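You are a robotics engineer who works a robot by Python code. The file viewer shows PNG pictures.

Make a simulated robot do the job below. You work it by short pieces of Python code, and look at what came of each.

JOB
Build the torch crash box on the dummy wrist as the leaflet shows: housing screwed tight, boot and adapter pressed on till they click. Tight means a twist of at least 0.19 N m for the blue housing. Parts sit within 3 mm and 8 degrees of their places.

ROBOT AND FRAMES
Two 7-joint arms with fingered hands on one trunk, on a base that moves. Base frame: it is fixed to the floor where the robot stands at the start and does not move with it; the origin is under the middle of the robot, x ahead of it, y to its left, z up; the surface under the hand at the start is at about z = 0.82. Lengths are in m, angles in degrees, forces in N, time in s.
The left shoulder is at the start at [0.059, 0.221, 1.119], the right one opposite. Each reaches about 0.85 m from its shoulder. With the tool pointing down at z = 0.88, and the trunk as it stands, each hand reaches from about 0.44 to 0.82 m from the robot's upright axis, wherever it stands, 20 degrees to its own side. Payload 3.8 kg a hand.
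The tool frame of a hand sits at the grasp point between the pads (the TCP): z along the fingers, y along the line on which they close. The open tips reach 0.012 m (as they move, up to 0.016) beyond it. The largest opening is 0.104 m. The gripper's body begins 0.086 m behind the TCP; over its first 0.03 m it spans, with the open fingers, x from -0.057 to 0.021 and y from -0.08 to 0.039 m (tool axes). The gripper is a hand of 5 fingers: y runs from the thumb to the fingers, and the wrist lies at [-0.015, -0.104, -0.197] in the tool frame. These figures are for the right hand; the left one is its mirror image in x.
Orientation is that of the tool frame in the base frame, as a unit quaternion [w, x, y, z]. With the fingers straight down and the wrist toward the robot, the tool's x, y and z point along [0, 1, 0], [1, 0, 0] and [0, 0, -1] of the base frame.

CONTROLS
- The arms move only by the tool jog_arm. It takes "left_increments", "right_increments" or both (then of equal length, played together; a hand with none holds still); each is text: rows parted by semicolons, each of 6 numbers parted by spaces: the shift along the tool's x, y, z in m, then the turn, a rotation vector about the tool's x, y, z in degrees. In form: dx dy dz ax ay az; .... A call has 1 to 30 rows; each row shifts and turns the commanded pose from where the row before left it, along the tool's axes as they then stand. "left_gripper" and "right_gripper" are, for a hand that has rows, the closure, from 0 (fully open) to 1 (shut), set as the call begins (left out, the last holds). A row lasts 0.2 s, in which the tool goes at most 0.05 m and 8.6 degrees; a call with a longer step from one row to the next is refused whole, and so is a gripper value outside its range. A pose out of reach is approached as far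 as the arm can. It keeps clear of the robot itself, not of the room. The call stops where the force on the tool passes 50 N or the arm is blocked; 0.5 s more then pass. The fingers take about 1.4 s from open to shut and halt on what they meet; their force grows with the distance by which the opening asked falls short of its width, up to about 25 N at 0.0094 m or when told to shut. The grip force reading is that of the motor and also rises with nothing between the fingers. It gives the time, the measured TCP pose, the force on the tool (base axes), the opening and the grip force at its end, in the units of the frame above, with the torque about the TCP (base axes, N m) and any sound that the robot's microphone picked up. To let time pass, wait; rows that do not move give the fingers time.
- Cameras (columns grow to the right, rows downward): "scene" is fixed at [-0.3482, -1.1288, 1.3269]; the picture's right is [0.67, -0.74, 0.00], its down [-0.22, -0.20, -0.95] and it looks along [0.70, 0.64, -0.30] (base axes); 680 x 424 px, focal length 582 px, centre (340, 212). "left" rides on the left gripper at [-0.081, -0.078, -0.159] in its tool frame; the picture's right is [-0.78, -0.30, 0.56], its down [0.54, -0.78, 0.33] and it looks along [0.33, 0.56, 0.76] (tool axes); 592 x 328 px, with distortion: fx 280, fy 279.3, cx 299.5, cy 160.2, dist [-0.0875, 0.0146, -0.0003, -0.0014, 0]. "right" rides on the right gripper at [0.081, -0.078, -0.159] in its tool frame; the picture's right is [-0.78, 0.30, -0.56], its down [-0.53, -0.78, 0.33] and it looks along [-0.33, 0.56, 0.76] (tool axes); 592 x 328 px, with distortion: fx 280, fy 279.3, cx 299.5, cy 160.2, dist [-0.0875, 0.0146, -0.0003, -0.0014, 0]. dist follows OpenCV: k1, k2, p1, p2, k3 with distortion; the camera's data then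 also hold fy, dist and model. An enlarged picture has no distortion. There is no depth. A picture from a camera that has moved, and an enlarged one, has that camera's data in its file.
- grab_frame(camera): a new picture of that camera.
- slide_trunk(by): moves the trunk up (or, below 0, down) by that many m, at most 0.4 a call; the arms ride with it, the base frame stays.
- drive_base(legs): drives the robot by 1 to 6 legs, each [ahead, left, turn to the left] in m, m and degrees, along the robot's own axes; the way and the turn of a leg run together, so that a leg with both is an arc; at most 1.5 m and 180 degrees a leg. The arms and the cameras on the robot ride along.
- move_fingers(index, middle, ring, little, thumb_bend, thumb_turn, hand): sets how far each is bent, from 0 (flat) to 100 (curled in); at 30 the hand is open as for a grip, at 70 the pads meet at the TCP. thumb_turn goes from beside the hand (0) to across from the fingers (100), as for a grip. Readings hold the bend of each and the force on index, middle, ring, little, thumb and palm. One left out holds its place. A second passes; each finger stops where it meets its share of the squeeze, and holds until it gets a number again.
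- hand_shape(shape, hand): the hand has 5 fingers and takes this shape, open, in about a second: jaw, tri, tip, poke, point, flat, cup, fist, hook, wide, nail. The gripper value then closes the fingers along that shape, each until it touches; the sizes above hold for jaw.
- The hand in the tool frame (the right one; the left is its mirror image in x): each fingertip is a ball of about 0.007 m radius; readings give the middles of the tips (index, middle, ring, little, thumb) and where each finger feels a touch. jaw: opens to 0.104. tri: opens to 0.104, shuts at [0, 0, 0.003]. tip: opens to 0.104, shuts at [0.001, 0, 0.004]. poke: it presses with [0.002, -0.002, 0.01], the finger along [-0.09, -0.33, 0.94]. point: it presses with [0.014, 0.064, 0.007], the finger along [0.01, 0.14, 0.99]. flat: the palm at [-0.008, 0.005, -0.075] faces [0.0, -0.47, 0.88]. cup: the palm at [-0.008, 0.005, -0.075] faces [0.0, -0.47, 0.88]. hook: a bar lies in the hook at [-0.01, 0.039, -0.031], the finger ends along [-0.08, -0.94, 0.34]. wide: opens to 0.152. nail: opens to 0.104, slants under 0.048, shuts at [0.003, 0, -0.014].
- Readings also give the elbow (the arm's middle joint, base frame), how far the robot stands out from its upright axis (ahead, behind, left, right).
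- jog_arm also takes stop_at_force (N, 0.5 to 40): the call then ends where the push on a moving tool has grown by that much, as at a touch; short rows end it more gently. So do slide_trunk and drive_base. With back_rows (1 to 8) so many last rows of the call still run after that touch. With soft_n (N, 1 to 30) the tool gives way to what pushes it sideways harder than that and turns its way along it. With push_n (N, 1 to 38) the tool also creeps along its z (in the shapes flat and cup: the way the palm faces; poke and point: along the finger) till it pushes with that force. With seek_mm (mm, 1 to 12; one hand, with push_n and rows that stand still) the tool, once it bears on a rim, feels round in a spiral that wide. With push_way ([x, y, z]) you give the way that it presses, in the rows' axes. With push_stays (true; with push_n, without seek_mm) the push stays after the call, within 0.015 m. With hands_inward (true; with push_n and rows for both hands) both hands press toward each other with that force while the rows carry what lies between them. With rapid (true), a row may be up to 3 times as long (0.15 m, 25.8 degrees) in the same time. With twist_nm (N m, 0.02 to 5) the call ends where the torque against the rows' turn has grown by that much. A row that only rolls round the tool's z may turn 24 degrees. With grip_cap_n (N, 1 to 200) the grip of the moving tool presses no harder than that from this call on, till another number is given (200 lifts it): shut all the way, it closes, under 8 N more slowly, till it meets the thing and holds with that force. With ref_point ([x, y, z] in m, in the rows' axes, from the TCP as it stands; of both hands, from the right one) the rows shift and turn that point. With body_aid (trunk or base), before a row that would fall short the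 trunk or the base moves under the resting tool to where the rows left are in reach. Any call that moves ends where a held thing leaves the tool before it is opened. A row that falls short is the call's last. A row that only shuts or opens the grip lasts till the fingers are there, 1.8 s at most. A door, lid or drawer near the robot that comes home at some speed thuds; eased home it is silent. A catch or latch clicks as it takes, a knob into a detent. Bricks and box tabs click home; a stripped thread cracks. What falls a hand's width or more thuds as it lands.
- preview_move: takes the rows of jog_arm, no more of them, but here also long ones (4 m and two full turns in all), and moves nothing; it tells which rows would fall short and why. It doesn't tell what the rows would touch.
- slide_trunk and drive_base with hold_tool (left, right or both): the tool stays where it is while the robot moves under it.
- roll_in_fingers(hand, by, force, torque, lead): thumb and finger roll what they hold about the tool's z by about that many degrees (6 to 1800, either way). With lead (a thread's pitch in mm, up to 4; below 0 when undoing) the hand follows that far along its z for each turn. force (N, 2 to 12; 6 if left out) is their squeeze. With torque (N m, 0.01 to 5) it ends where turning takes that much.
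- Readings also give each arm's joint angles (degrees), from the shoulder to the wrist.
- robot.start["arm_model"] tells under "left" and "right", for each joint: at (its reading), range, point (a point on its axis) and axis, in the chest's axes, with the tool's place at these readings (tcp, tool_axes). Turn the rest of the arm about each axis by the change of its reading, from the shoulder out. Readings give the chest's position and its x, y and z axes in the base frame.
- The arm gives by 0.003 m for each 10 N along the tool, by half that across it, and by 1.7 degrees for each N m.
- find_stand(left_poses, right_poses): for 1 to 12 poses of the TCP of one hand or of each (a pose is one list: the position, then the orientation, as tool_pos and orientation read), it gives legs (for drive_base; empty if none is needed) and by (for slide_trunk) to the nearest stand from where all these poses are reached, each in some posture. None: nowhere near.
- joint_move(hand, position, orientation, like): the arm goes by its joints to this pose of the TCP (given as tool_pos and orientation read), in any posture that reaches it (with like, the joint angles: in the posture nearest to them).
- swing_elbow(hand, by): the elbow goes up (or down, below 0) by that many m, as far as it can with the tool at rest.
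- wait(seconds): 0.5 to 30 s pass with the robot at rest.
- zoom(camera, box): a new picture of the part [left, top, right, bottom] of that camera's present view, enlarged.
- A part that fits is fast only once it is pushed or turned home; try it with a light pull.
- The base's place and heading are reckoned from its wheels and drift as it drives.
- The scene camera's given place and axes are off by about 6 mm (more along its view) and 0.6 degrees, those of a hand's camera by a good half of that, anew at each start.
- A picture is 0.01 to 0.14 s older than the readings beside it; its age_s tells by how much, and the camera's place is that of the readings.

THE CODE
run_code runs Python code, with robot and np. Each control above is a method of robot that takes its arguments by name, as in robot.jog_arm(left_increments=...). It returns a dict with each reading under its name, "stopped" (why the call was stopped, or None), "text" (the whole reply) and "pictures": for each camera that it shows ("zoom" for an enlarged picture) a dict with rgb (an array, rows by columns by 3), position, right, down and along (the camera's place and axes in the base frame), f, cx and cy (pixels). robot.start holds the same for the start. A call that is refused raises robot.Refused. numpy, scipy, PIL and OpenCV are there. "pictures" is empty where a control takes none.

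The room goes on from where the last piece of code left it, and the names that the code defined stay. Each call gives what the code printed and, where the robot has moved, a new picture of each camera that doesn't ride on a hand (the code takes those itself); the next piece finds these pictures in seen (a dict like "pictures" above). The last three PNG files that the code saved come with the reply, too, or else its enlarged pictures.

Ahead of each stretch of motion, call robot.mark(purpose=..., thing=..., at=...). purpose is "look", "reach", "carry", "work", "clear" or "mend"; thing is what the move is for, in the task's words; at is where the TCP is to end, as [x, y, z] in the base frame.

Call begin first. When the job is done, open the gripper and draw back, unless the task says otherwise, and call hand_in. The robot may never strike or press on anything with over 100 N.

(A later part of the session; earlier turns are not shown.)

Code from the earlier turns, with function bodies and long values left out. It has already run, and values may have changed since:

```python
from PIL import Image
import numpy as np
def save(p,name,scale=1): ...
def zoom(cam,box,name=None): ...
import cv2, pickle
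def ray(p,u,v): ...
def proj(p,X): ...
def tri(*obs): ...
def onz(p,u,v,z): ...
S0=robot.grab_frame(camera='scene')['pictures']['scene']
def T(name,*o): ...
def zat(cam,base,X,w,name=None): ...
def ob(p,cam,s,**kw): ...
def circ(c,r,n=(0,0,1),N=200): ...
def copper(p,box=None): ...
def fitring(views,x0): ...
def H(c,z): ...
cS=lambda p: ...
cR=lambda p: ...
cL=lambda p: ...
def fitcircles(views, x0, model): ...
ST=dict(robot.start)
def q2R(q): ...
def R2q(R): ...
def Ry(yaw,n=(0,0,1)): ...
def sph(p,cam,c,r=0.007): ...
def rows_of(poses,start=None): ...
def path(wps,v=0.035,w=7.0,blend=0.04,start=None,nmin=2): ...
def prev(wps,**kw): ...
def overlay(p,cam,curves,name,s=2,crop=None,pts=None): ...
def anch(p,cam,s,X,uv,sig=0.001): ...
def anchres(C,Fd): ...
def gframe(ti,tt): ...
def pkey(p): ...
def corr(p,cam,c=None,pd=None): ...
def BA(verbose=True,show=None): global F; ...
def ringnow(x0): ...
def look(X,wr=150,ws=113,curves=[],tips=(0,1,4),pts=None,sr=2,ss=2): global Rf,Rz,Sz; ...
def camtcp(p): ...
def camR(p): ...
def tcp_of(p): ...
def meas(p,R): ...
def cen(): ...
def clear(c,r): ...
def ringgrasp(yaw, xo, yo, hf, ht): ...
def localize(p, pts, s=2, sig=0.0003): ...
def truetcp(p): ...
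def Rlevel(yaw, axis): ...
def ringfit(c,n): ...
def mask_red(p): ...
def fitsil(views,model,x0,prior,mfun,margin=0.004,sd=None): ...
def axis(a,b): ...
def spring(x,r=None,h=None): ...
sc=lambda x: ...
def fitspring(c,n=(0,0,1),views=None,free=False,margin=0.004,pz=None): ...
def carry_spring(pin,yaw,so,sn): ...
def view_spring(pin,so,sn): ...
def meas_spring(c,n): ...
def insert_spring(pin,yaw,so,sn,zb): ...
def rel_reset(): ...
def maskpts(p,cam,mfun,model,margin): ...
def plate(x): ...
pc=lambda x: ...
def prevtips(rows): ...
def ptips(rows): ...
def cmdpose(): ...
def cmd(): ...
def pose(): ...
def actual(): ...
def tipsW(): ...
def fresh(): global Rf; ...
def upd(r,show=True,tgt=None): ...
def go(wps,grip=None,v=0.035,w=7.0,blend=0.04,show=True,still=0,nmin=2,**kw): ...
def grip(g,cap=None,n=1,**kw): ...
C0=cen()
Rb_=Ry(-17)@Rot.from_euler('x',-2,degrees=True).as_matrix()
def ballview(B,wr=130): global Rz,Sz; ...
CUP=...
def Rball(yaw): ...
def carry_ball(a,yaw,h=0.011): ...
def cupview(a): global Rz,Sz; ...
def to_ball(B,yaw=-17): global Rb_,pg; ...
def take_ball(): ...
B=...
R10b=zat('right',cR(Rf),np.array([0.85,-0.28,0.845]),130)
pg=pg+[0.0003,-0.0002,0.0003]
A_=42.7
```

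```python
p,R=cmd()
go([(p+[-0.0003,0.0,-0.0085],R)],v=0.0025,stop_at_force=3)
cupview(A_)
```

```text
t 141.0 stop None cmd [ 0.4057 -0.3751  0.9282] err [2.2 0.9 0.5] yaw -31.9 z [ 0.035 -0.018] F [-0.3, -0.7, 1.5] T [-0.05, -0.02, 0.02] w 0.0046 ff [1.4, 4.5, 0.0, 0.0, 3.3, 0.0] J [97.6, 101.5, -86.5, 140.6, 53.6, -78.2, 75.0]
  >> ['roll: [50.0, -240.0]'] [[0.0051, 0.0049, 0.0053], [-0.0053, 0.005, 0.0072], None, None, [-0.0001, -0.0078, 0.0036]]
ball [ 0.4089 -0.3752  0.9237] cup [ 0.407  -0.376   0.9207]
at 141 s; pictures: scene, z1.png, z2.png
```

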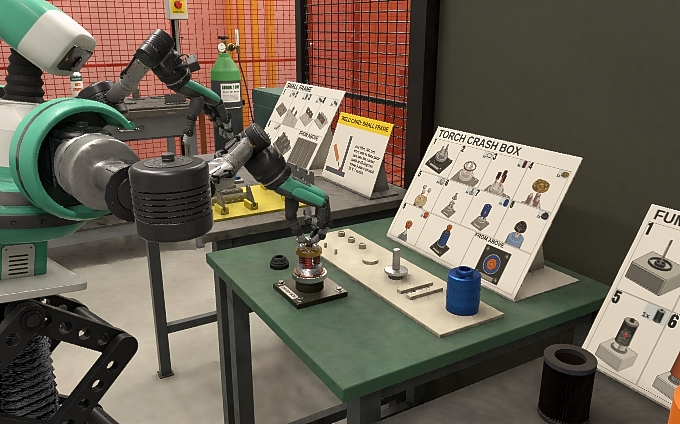

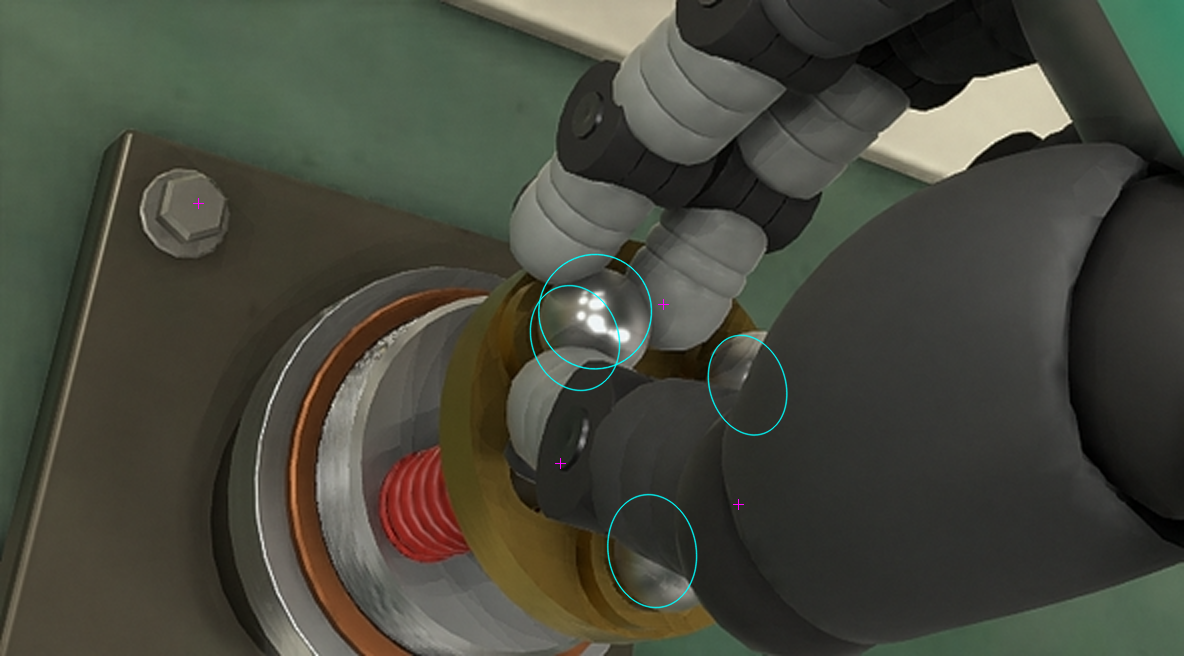

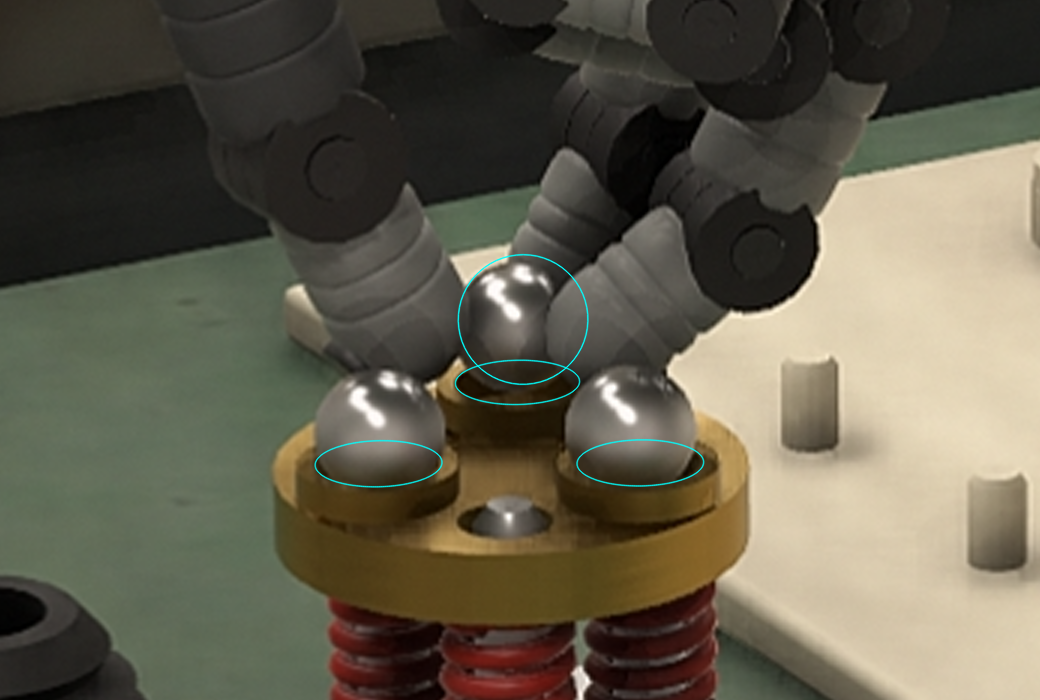

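```python
p,R=cmd()
robot.mark(purpose='clear',thing='ball',at=[float(v) for v in p+[0,0,0.025]])
grip(0.86)
ps=[(p+[0,0,0.002],R),(p+[0,0,0.007],R),(p+[0,0,0.015],R),(p+[0,0,0.024],R)]
upd(robot.jog_arm(right_increments=rows_of(ps)),True,ps[-1])
Sz=zat('scene',cS(S0),np.array([C0[0],C0[1],0.92]),113); im=overlay(Sz,'scene',[],None,s=3); Image.fromarray(im[300:1000,500:1540]).save('z2.png')
Sp=zat('scene',cS(S0),np.array([0.5545,-0.479,0.86]),113); overlay(Sp,'scene',[],'z1.png',s=2,pts=[F['plung']])
print(F['plung'])
```

```text
t 142.4 stop None cmd [ 0.4057 -0.3751  0.9282] err [ 2.3  1.2 -0.7] yaw -31.7 z [ 0.034 -0.017] F [-0.5, 0.5, 0.0] T [-0.02, 0.03, 0.0] w 0.0132 ff [0.1, 0.1, 0.1, 0.0, 0.3, 0.0] J [97.6, 101.5, -86.6, 140.6, 53.6, -78.1, 75.0]
  >> ['roll: [50.0, -240.0]'] None
  tips [[0.0085, 0.0139, 0.004], [-0.0077, 0.0148, 0.0034], [0.0001, -0.0158, 0.0025]]
t 143.6 stop None cmd [ 0.4057 -0.3751  0.9522] err [ 0.9 -0.5  0.1] yaw -31.7 z [ 0.035 -0.017] F [0.4, 0.4, -0.5] T [0.01, 0.0, 0.01] w 0.0132 ff [0.0, 0.0, 0.1, 0.0, 0.0, 0.1] J [99.5, 101.7, -83.0, 140.6, 57.9, -81.1, 72.7]
  >> ['roll: [100.0, -230.0]'] None
[ 0.555  -0.4791  0.8907]
at 144 s; pictures: scene, z2.png, z1.png
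```

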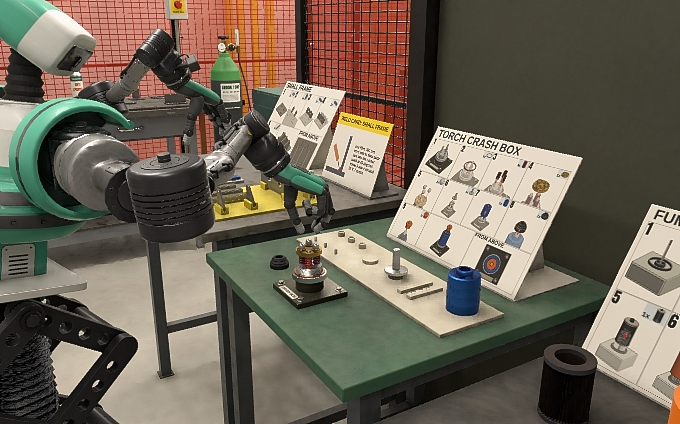

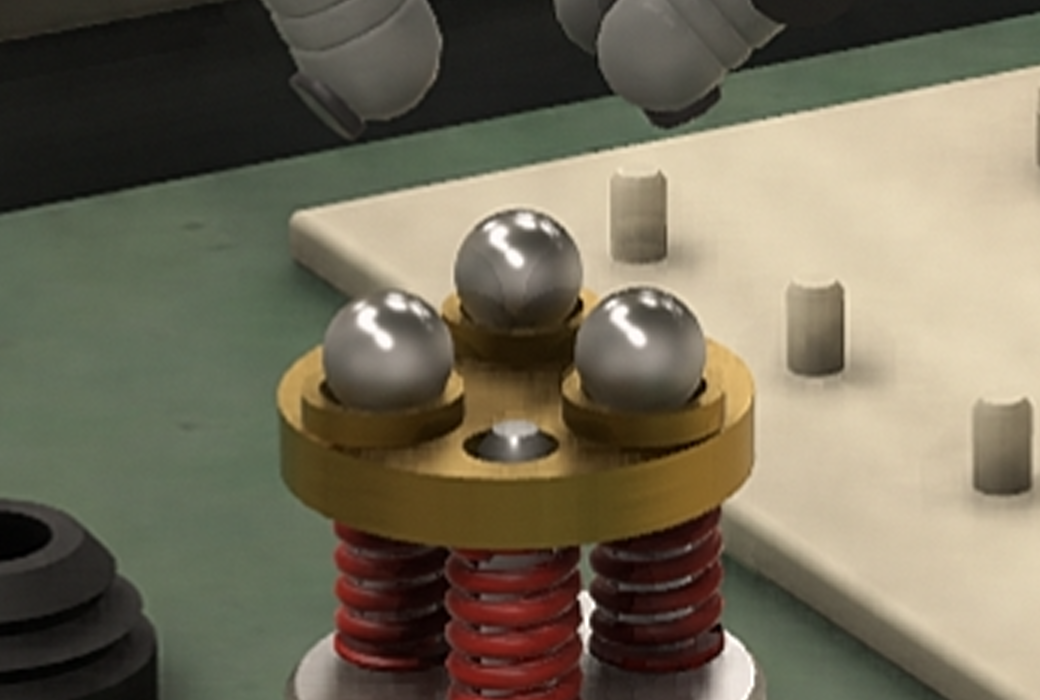

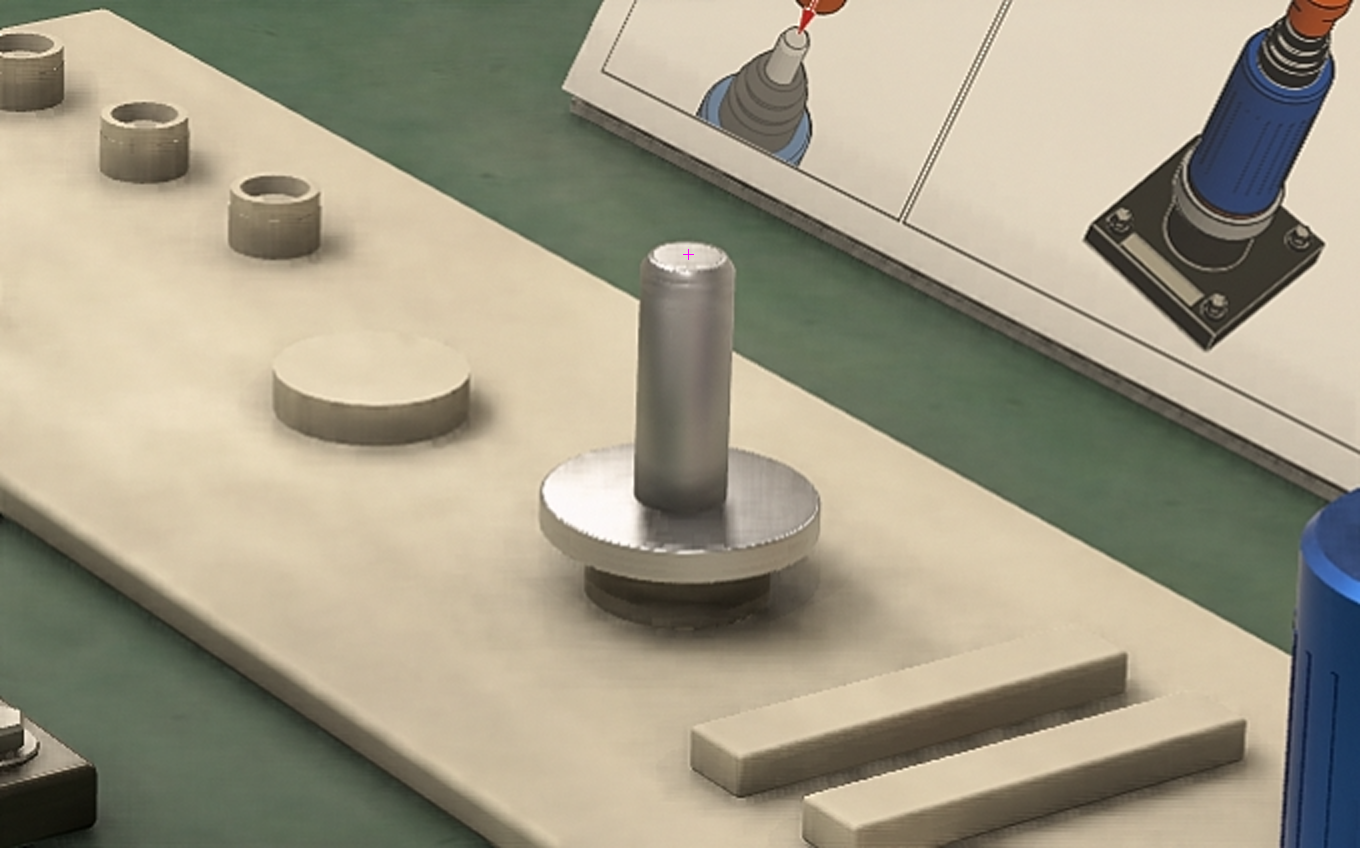

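```python
a=zoom('scene',[395,170,508,240],None); b=zoom('scene',[460,180,573,250],None); c=zoom('scene',[385,205,530,295],None)
for n,p_ in (('z1.png',a),('z2.png',b),('z3.png',c)):
    Image.fromarray(cv2.resize(p_['rgb'],None,fx=2,fy=2,interpolation=cv2.INTER_CUBIC)).save(n)
```

```text
at 144 s; pictures: z1.png, z2.png, z3.png
```

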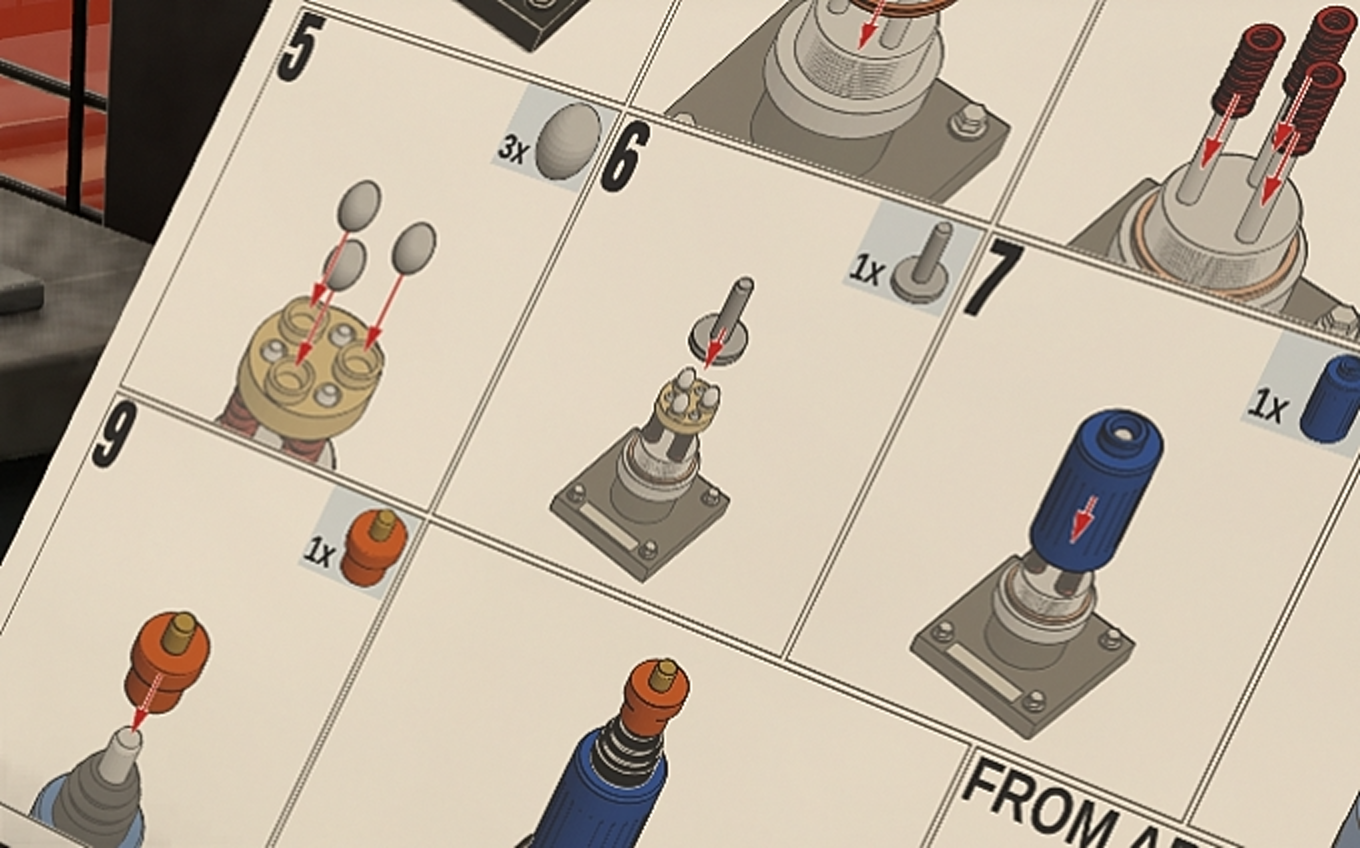

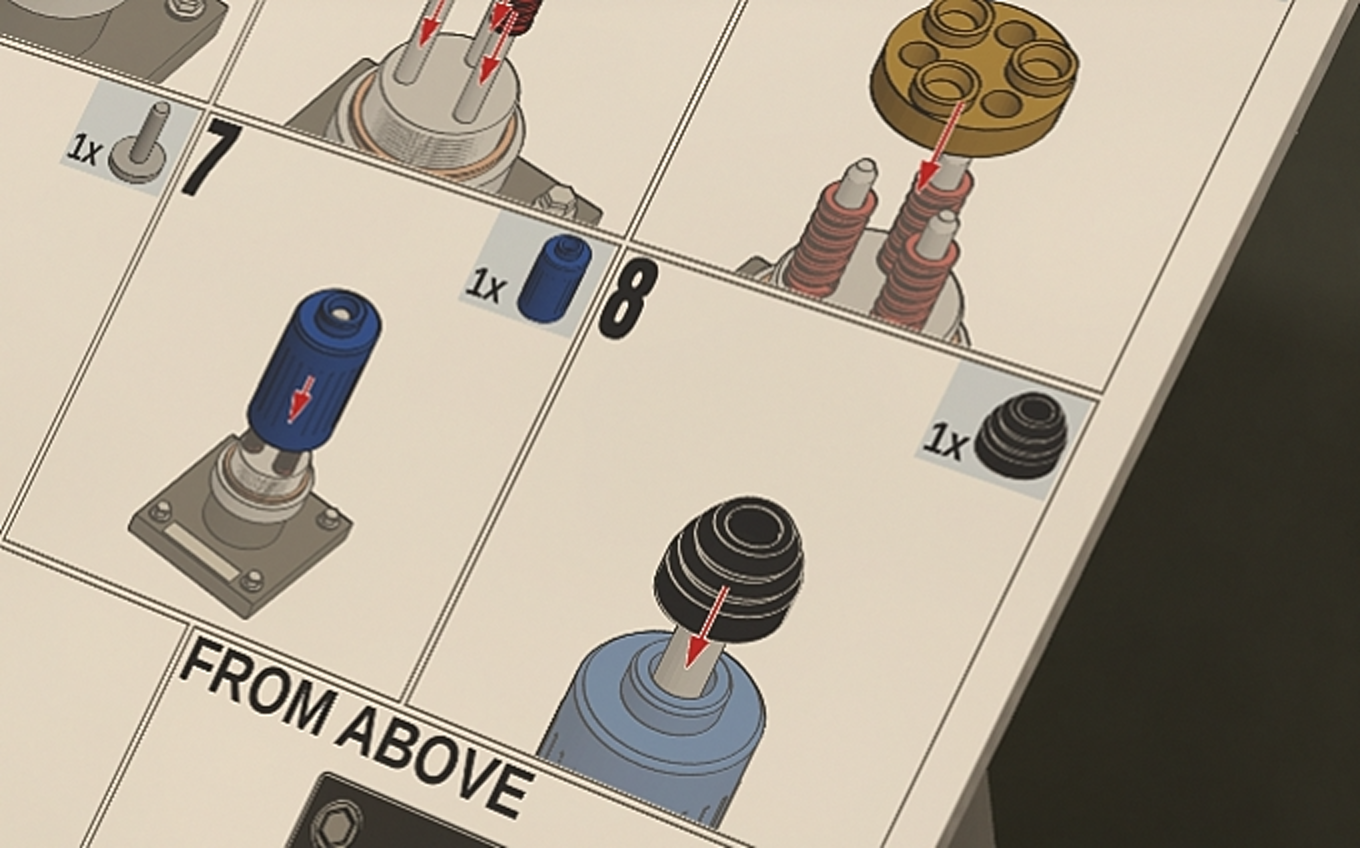

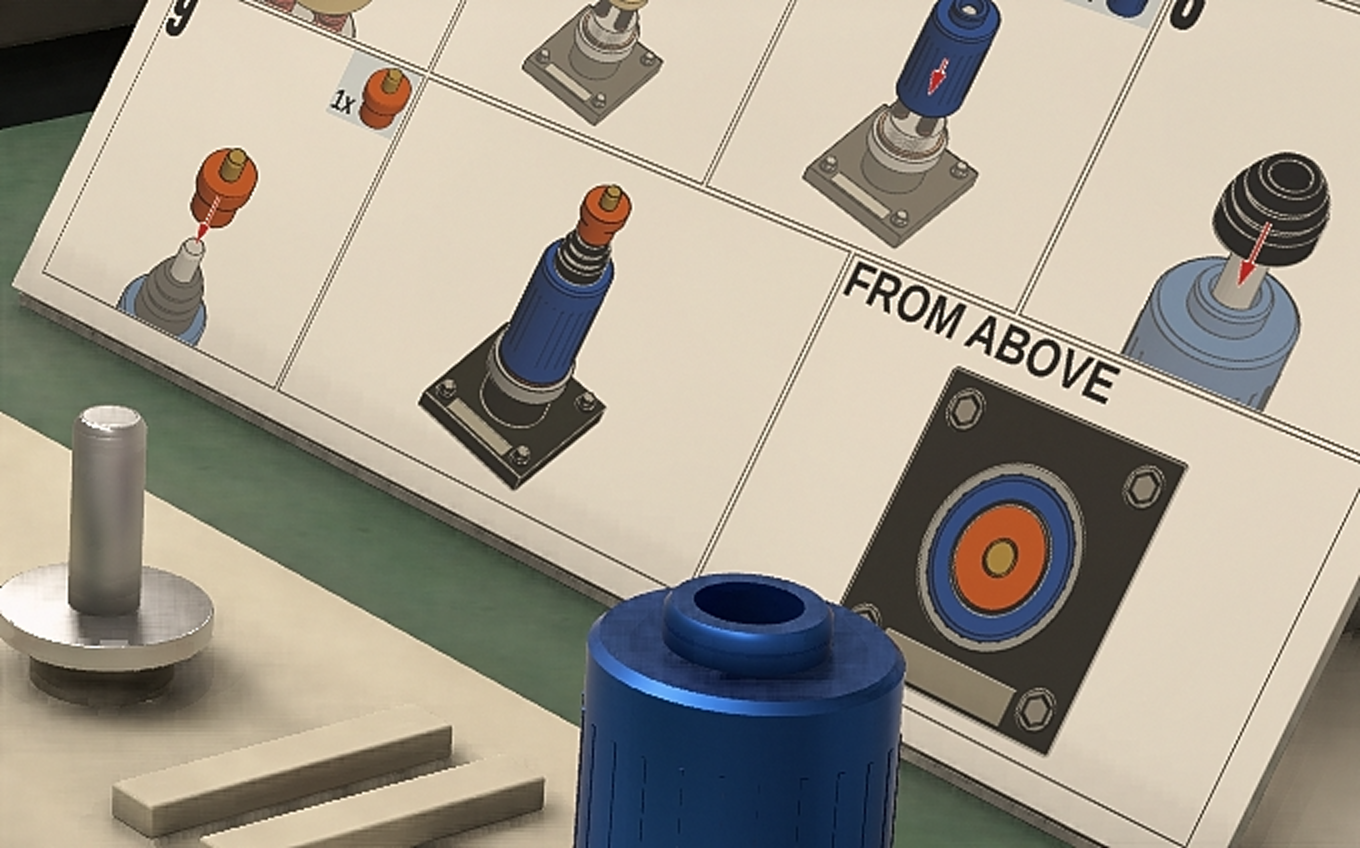

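```python
P=F['plung'].copy(); R=Ry(-32)
robot.mark(purpose='reach',thing='plunger',at=[float(P[0]),float(P[1]),0.880])
p,_=cmd()
go([(np.array([p[0]+0.07,p[1]-0.05,0.955]),R),(P+[0,0,0.04],R),(P+[0,0,0.018],R)],grip=0.62,v=0.03,blend=0.03)
def plmodel(c,zt=0.8907,n=(0,0,1)):
    n=np.array(n,float); n/=np.linalg.norm(n); T=np.array([c[0],c[1],zt])
    return [circ(T,0.0065,n),circ(T-n*0.0457,0.0245,n),circ(T-n*0.0517,0.0245,n),circ(T-n*0.0457,0.008,n)]
look(P-[0,0,0.025],wr=220,curves=plmodel(P))
```

```text
t 145.8 stop None cmd [ 0.555  -0.4791  0.9087] err [2.4 1.3 0.7] yaw -31.8 z [0.    0.003] F [0.3, -0.3, -0.5] T [0.0, 0.0, -0.01] w 0.0361 ff [0.0, 0.0, 0.0, 0.0, 0.0, 0.0] J [93.5, 80.0, -85.1, 96.9, 59.2, -65.6, 55.6]
  >> ['roll: [120.0, -110.0]'] None
at 146 s; pictures: scene, z1.png, z2.png
```

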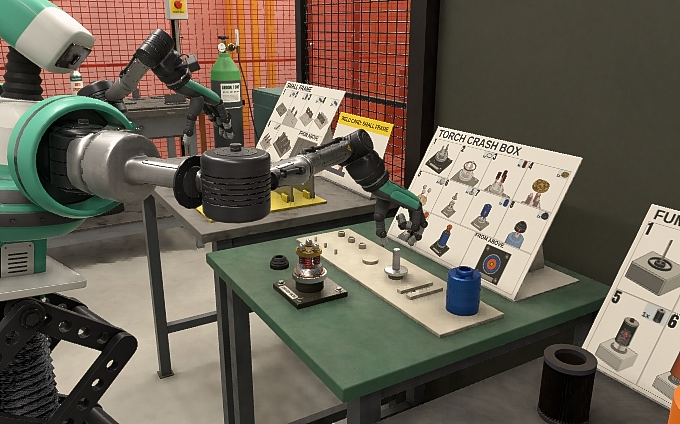

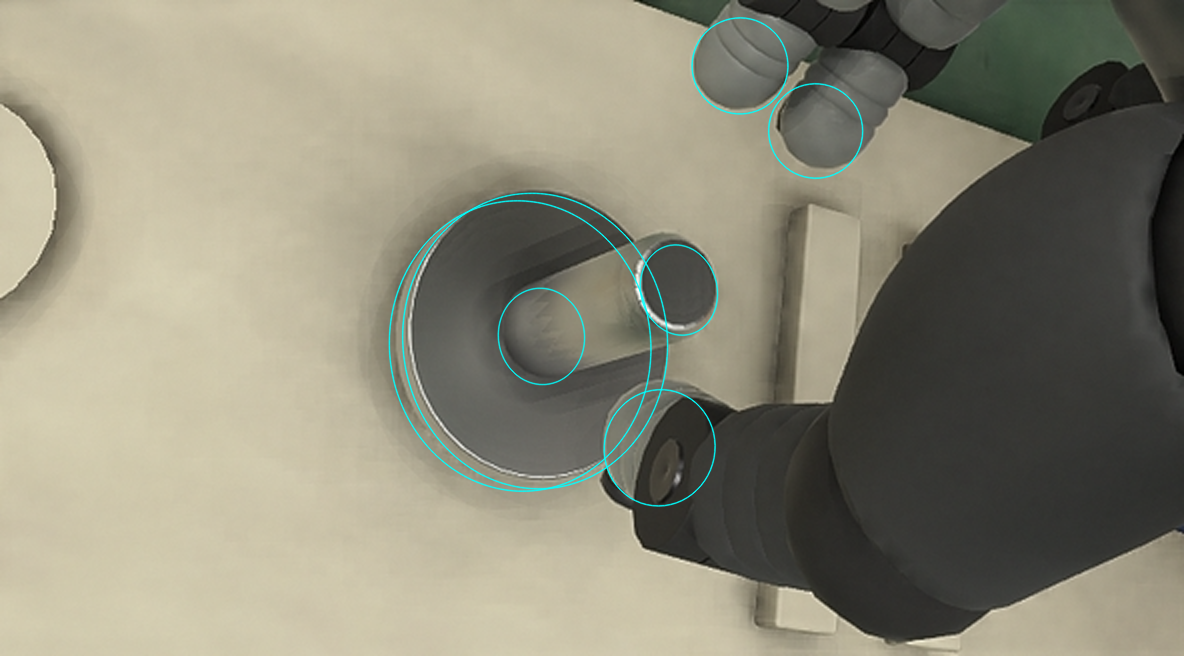

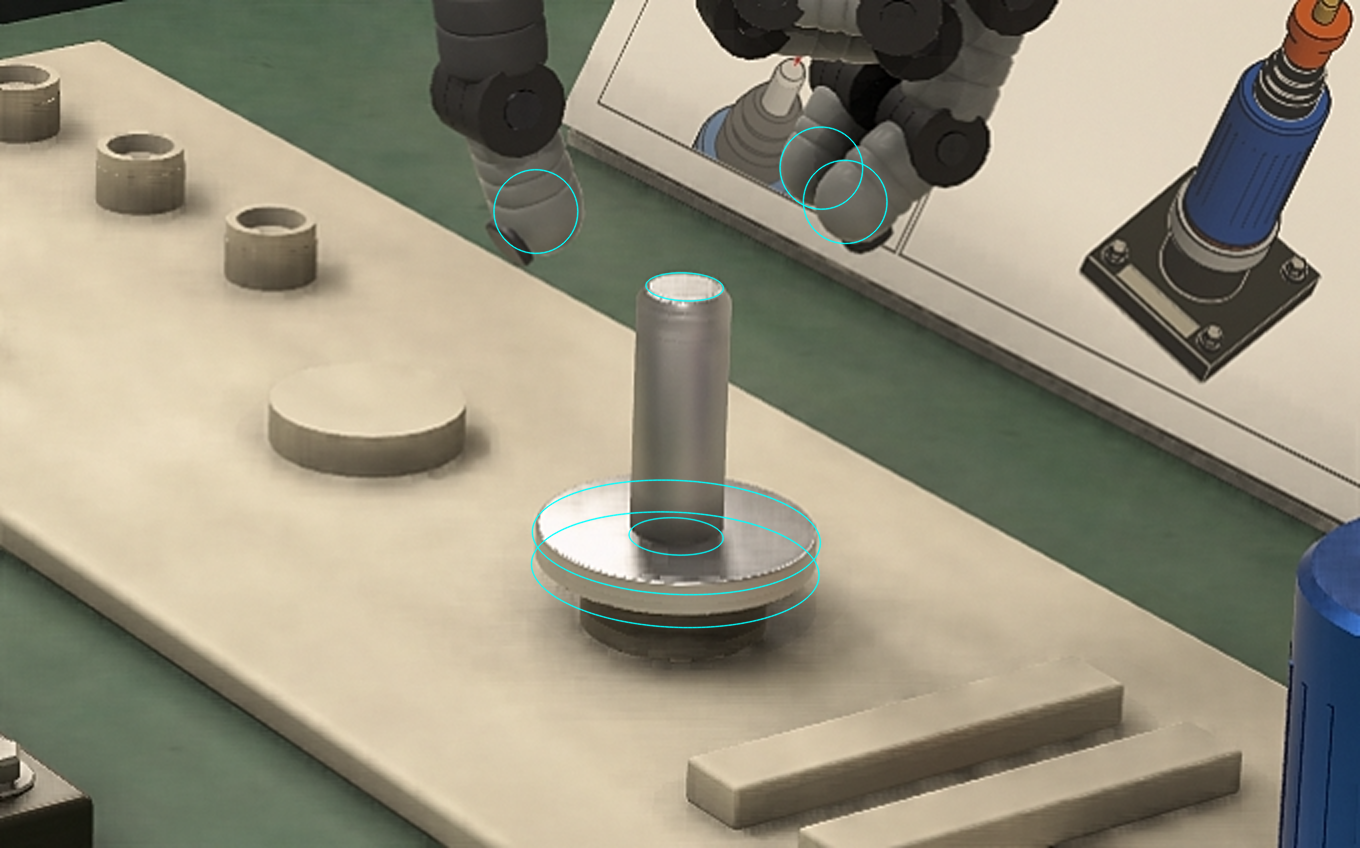

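```python
def mod(x):
    cx,cy,zt,zd,zb,r,rt=x
    return [((cx,cy,zt),rt,(0,0,1)),((cx,cy,zd),r,(0,0,1)),((cx,cy,zb),r,(0,0,1))]
views=[(Sz,'scene',2,{0:[(646,287),(724,287),(685,273),(685,301)],1:[(535,527),(817,537),(690,583),(600,482),(760,488)],2:[(690,613),(560,583),(800,587)]}),
       (Rz,'right',2,{0:[(640,285),(678,245),(716,290),(680,328)],1:[(409,340),(440,438),(545,478),(600,464),(430,252),(530,192),(600,210)]})]
x,rms=fitcircles(views,np.array([0.555,-0.479,0.8907,0.847,0.841,0.024,0.0062]),mod); print(x,rms)
PL=x.copy()
overlay(Rz,'right',[circ(*m) for m in mod(x)],'z1.png'); overlay(Sz,'scene',[circ(*m) for m in mod(x)],'z2.png')
print(actual(),tcp_of(Rz)[0])
```

```text
[ 0.5556 -0.4788  0.8905  0.8462  0.8412  0.0238  0.0063] 0.3225669753689265
(array([ 0.5574, -0.4778,  0.9095]), array([[ 0.5275,  0.8496,  0.0002],
       [ 0.8496, -0.5275,  0.0033],
       [ 0.0029, -0.0015, -1.    ]])) [ 0.5586 -0.4773  0.9101]
at 146 s; pictures: z1.png, z2.png
```

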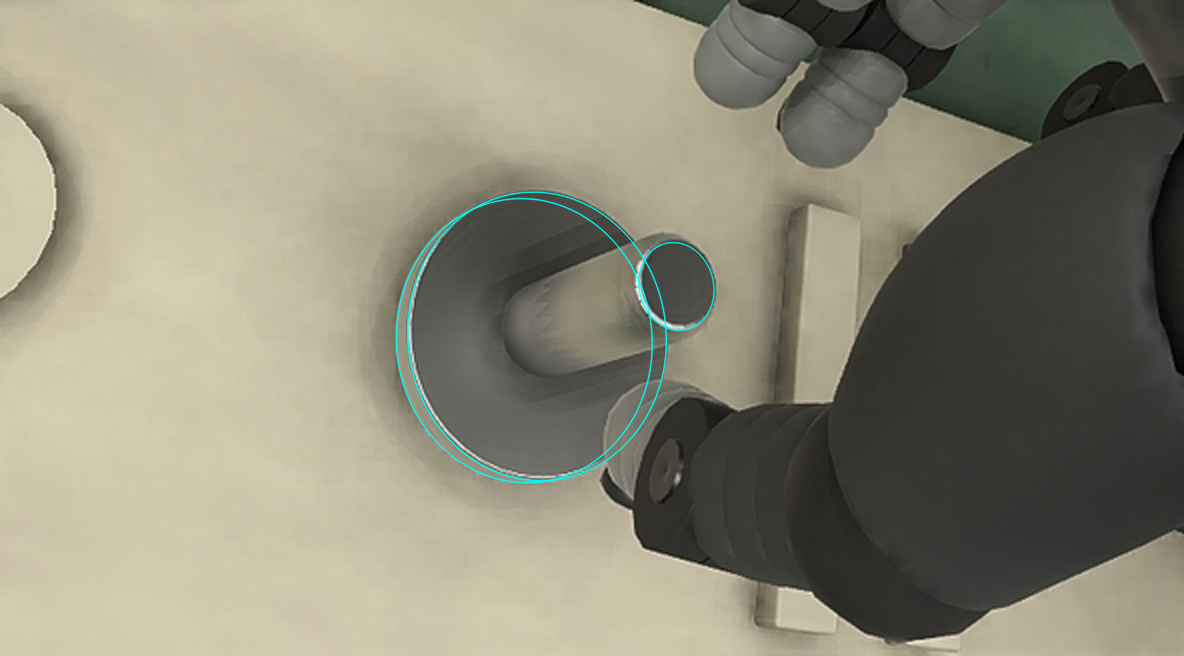

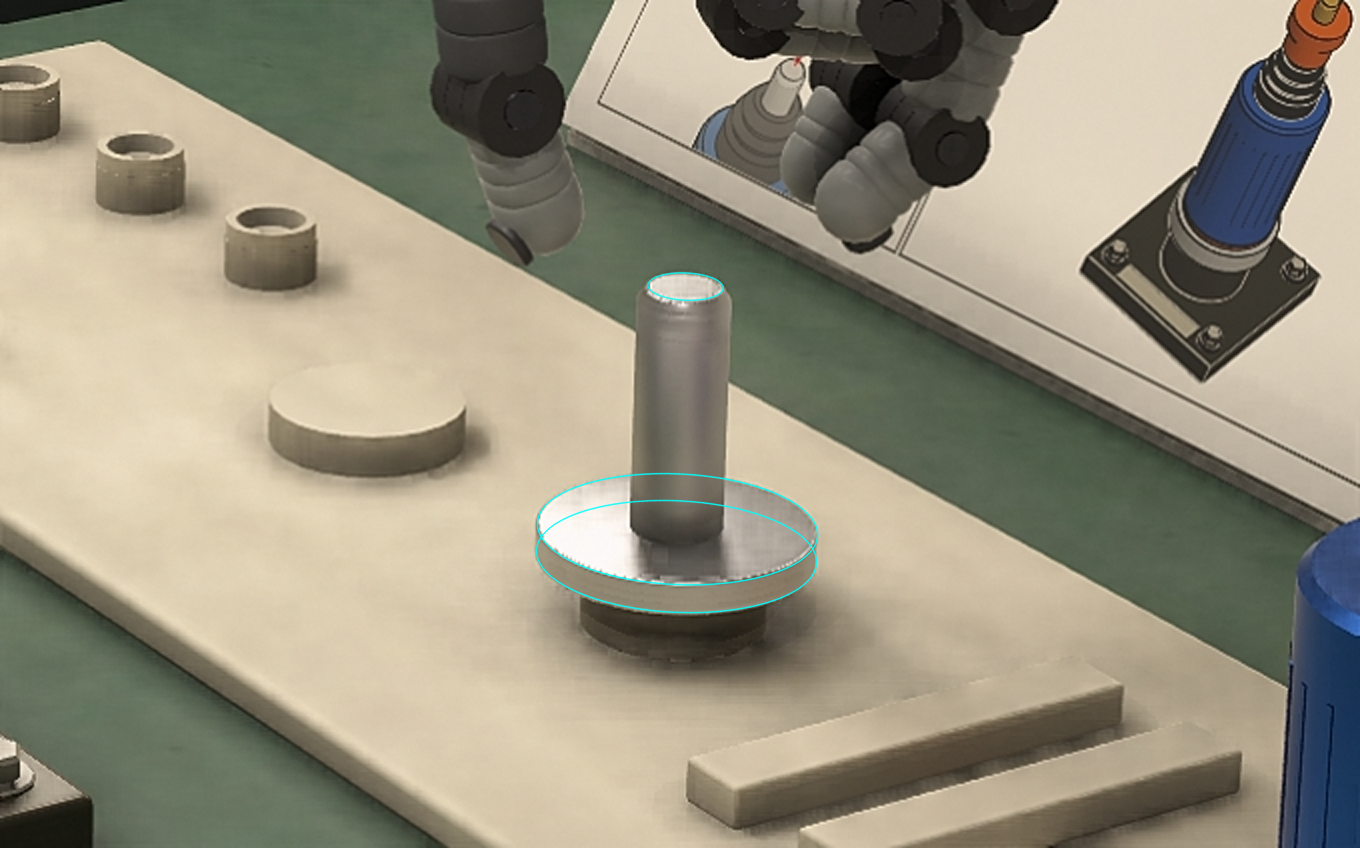

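```python
R=Ry(-32); g=np.array([PL[0],PL[1],0.880])-R@np.array([0,0.001,0])
go([(g,R)],grip=0.70,v=0.008)
look(np.array([PL[0],PL[1],0.87]),wr=200,curves=[circ(*m) for m in mod(PL)])
p,Ra=actual(); print('shaft in tool',Ra.T@(np.array([PL[0],PL[1],0.877])-p))
```

```text
t 147.5 stop None cmd [ 0.5547 -0.4783  0.88  ] err [-0.1 -1.2 -0.1] yaw -32.0 z [0.    0.003] F [0.4, -0.1, -0.2] T [-0.01, 0.01, 0.0] w 0.0318 ff [0.0, 0.1, 0.0, 0.1, 0.0, 0.1] J [90.4, 80.2, -86.3, 97.0, 57.1, -62.0, 58.1]
  >> ['roll: [120.0, -110.0]'] None
shaft in tool [0.0011 0.0005 0.0029]
at 148 s; pictures: scene, z1.png, z2.png
```

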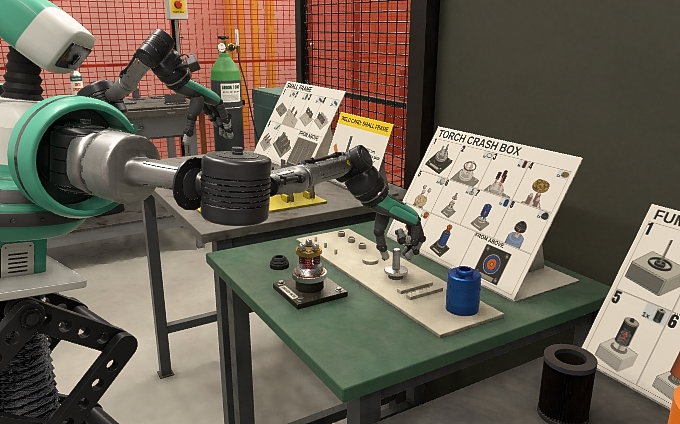

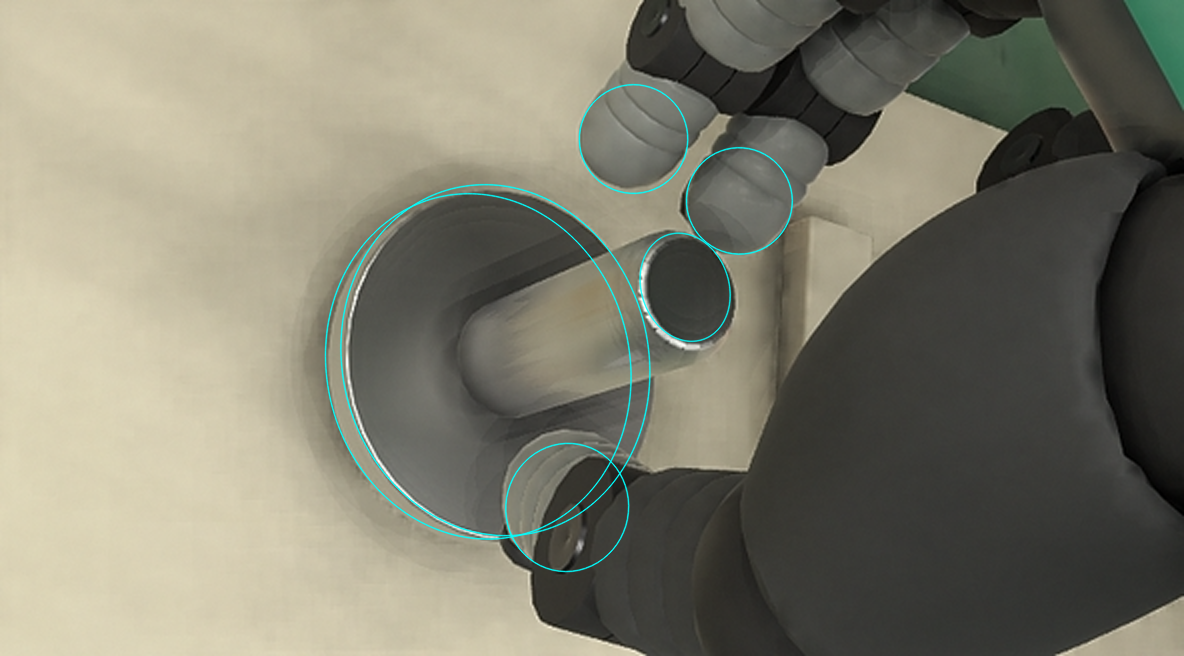

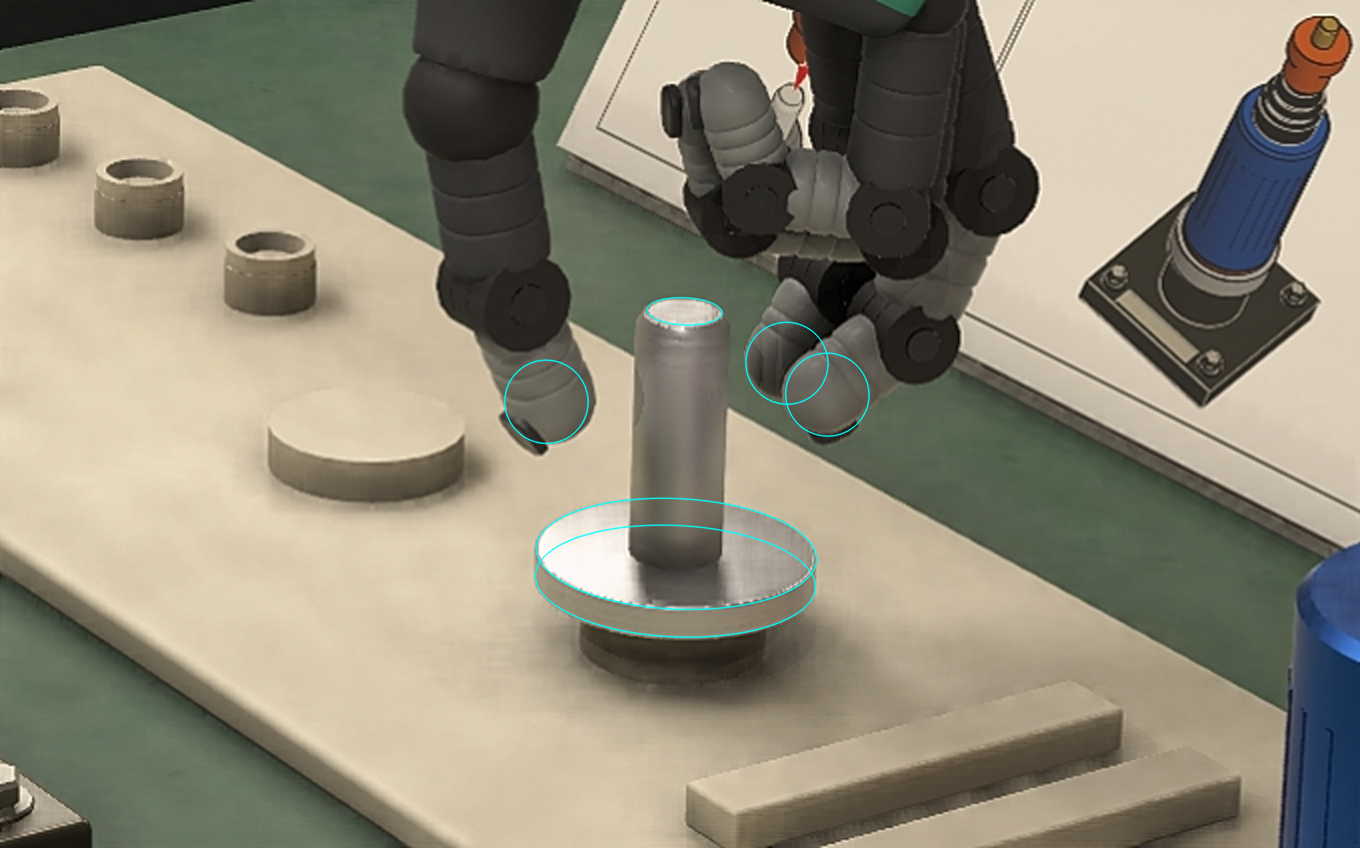

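```python
grip(1.0,cap=6)
ff=ST['right_finger forces']
if ff[4]>2 and ff[0]>0.7 and ff[1]>0.7:
    robot.mark(purpose='carry',thing='plunger',at=[float(C0[0]),float(C0[1]),0.967])
    p,R=cmd(); go([(p+[0,0,0.018],R)],v=0.007)
    look(np.array([PL[0],PL[1],0.88]),wr=200,curves=[circ(np.array(m[0])+[0,0,0.018],m[1],m[2]) for m in mod(PL)])
```

```text
t 149.1 stop None cmd [ 0.5547 -0.4783  0.88  ] err [ 0.  -1.1 -0.5] yaw -32.0 z [-0.     0.003] F [0.0, 0.2, 1.3] T [0.02, 0.03, 0.0] w 0.0088 ff [2.5, 1.1, 0.1, 0.1, 3.5, 0.0] J [90.3, 80.1, -86.3, 96.9, 57.1, -62.0, 58.1]
  >> ['roll: [120.0, -110.0]'] [[0.0045, 0.0064, 0.004], [-0.0048, 0.0059, 0.0036], None, None, [0.0004, -0.0076, 0.003]]
  tips [[0.0091, 0.0097, 0.0034], [-0.0087, 0.0109, 0.0043], [-0.0006, -0.0141, 0.003]]
t 150.5 stop None cmd [ 0.5547 -0.4783  0.898 ] err [ 1.4 -1.3 -0.6] yaw -31.9 z [-0.     0.003] F [0.6, -0.3, -2.3] T [-0.01, -0.02, 0.0] w 0.0076 ff [3.2, 2.4, 0.0, 0.0, 5.6, 0.1] J [91.5, 80.3, -84.8, 97.2, 58.2, -64.1, 56.7]
  >> ['roll: [120.0, -110.0]'] [[0.0057, 0.0063, 0.005], [-0.005, 0.0062, 0.0025], None, None, [0.0006, -0.0067, 0.0029]]
at 150 s; pictures: scene, z1.png, z2.png
```

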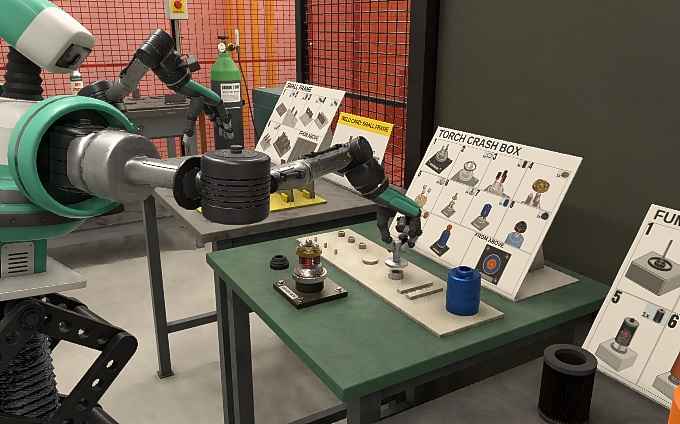

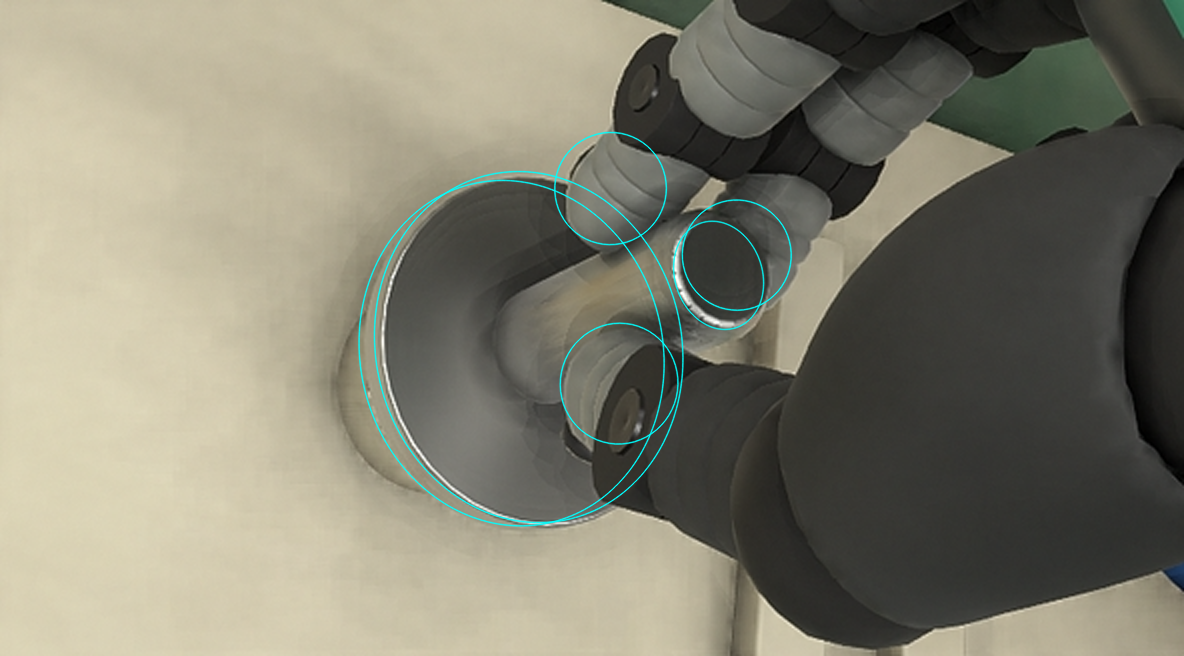

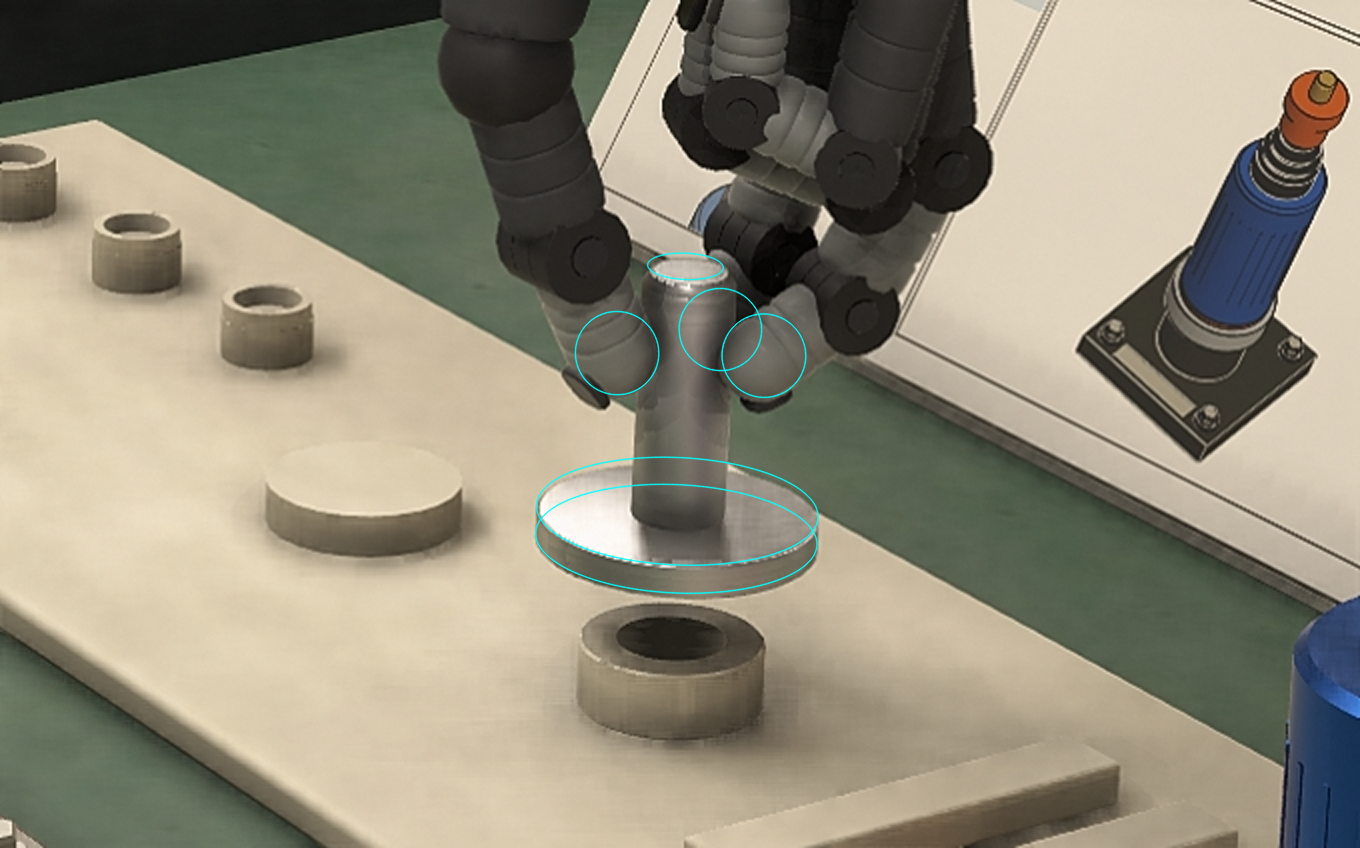

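```python
def mod2(x):
    c=np.array(x[:3]); n=np.array([x[3]*10,x[4]*10,1]); n/=np.linalg.norm(n)   # c = disc underside centre
    return [(c+n*0.0493,0.0063,n),(c+n*0.005,0.0238,n),(c,0.0238,n)]
views=[(Sz,'scene',2,{0:[(652,270),(728,270),(690,257),(690,284)],1:[(539,510),(818,520),(680,567),(600,465),(760,472)],2:[(680,598),(560,563),(800,573)]}),
       (Rz,'right',2,{0:[(679,270),(720,220),(768,275),(725,322)],1:[(385,335),(410,440),(470,505),(555,524),(400,255),(460,190),(520,178)]})]
x,rms=fitcircles(views,np.array([0.555,-0.479,0.859,0,0]),mod2); print(x,rms)
overlay(Rz,'right',[circ(*m) for m in mod2(x)],'z1.png'); overlay(Sz,'scene',[circ(*m) for m in mod2(x)],'z2.png')
a,Ra=tcp_of(Rz); n=mod2(x)[0][2]
plo=Ra.T@(x[:3]-a); pln=Ra.T@n; print(plo,pln,np.degrees(np.arccos(n[2])))
a2,Ra2=actual(); print(Ra2.T@(x[:3]-a2))
```

```text
[ 0.5551 -0.4795  0.8591  0.0011 -0.0008] 0.30323318885990286
[-0.0012 -0.0004  0.0389] [ 0.0011  0.0114 -0.9999] 0.7750174689317052
[-0.0006 -0.0009  0.0384]
at 150 s; pictures: z1.png, z2.png
```

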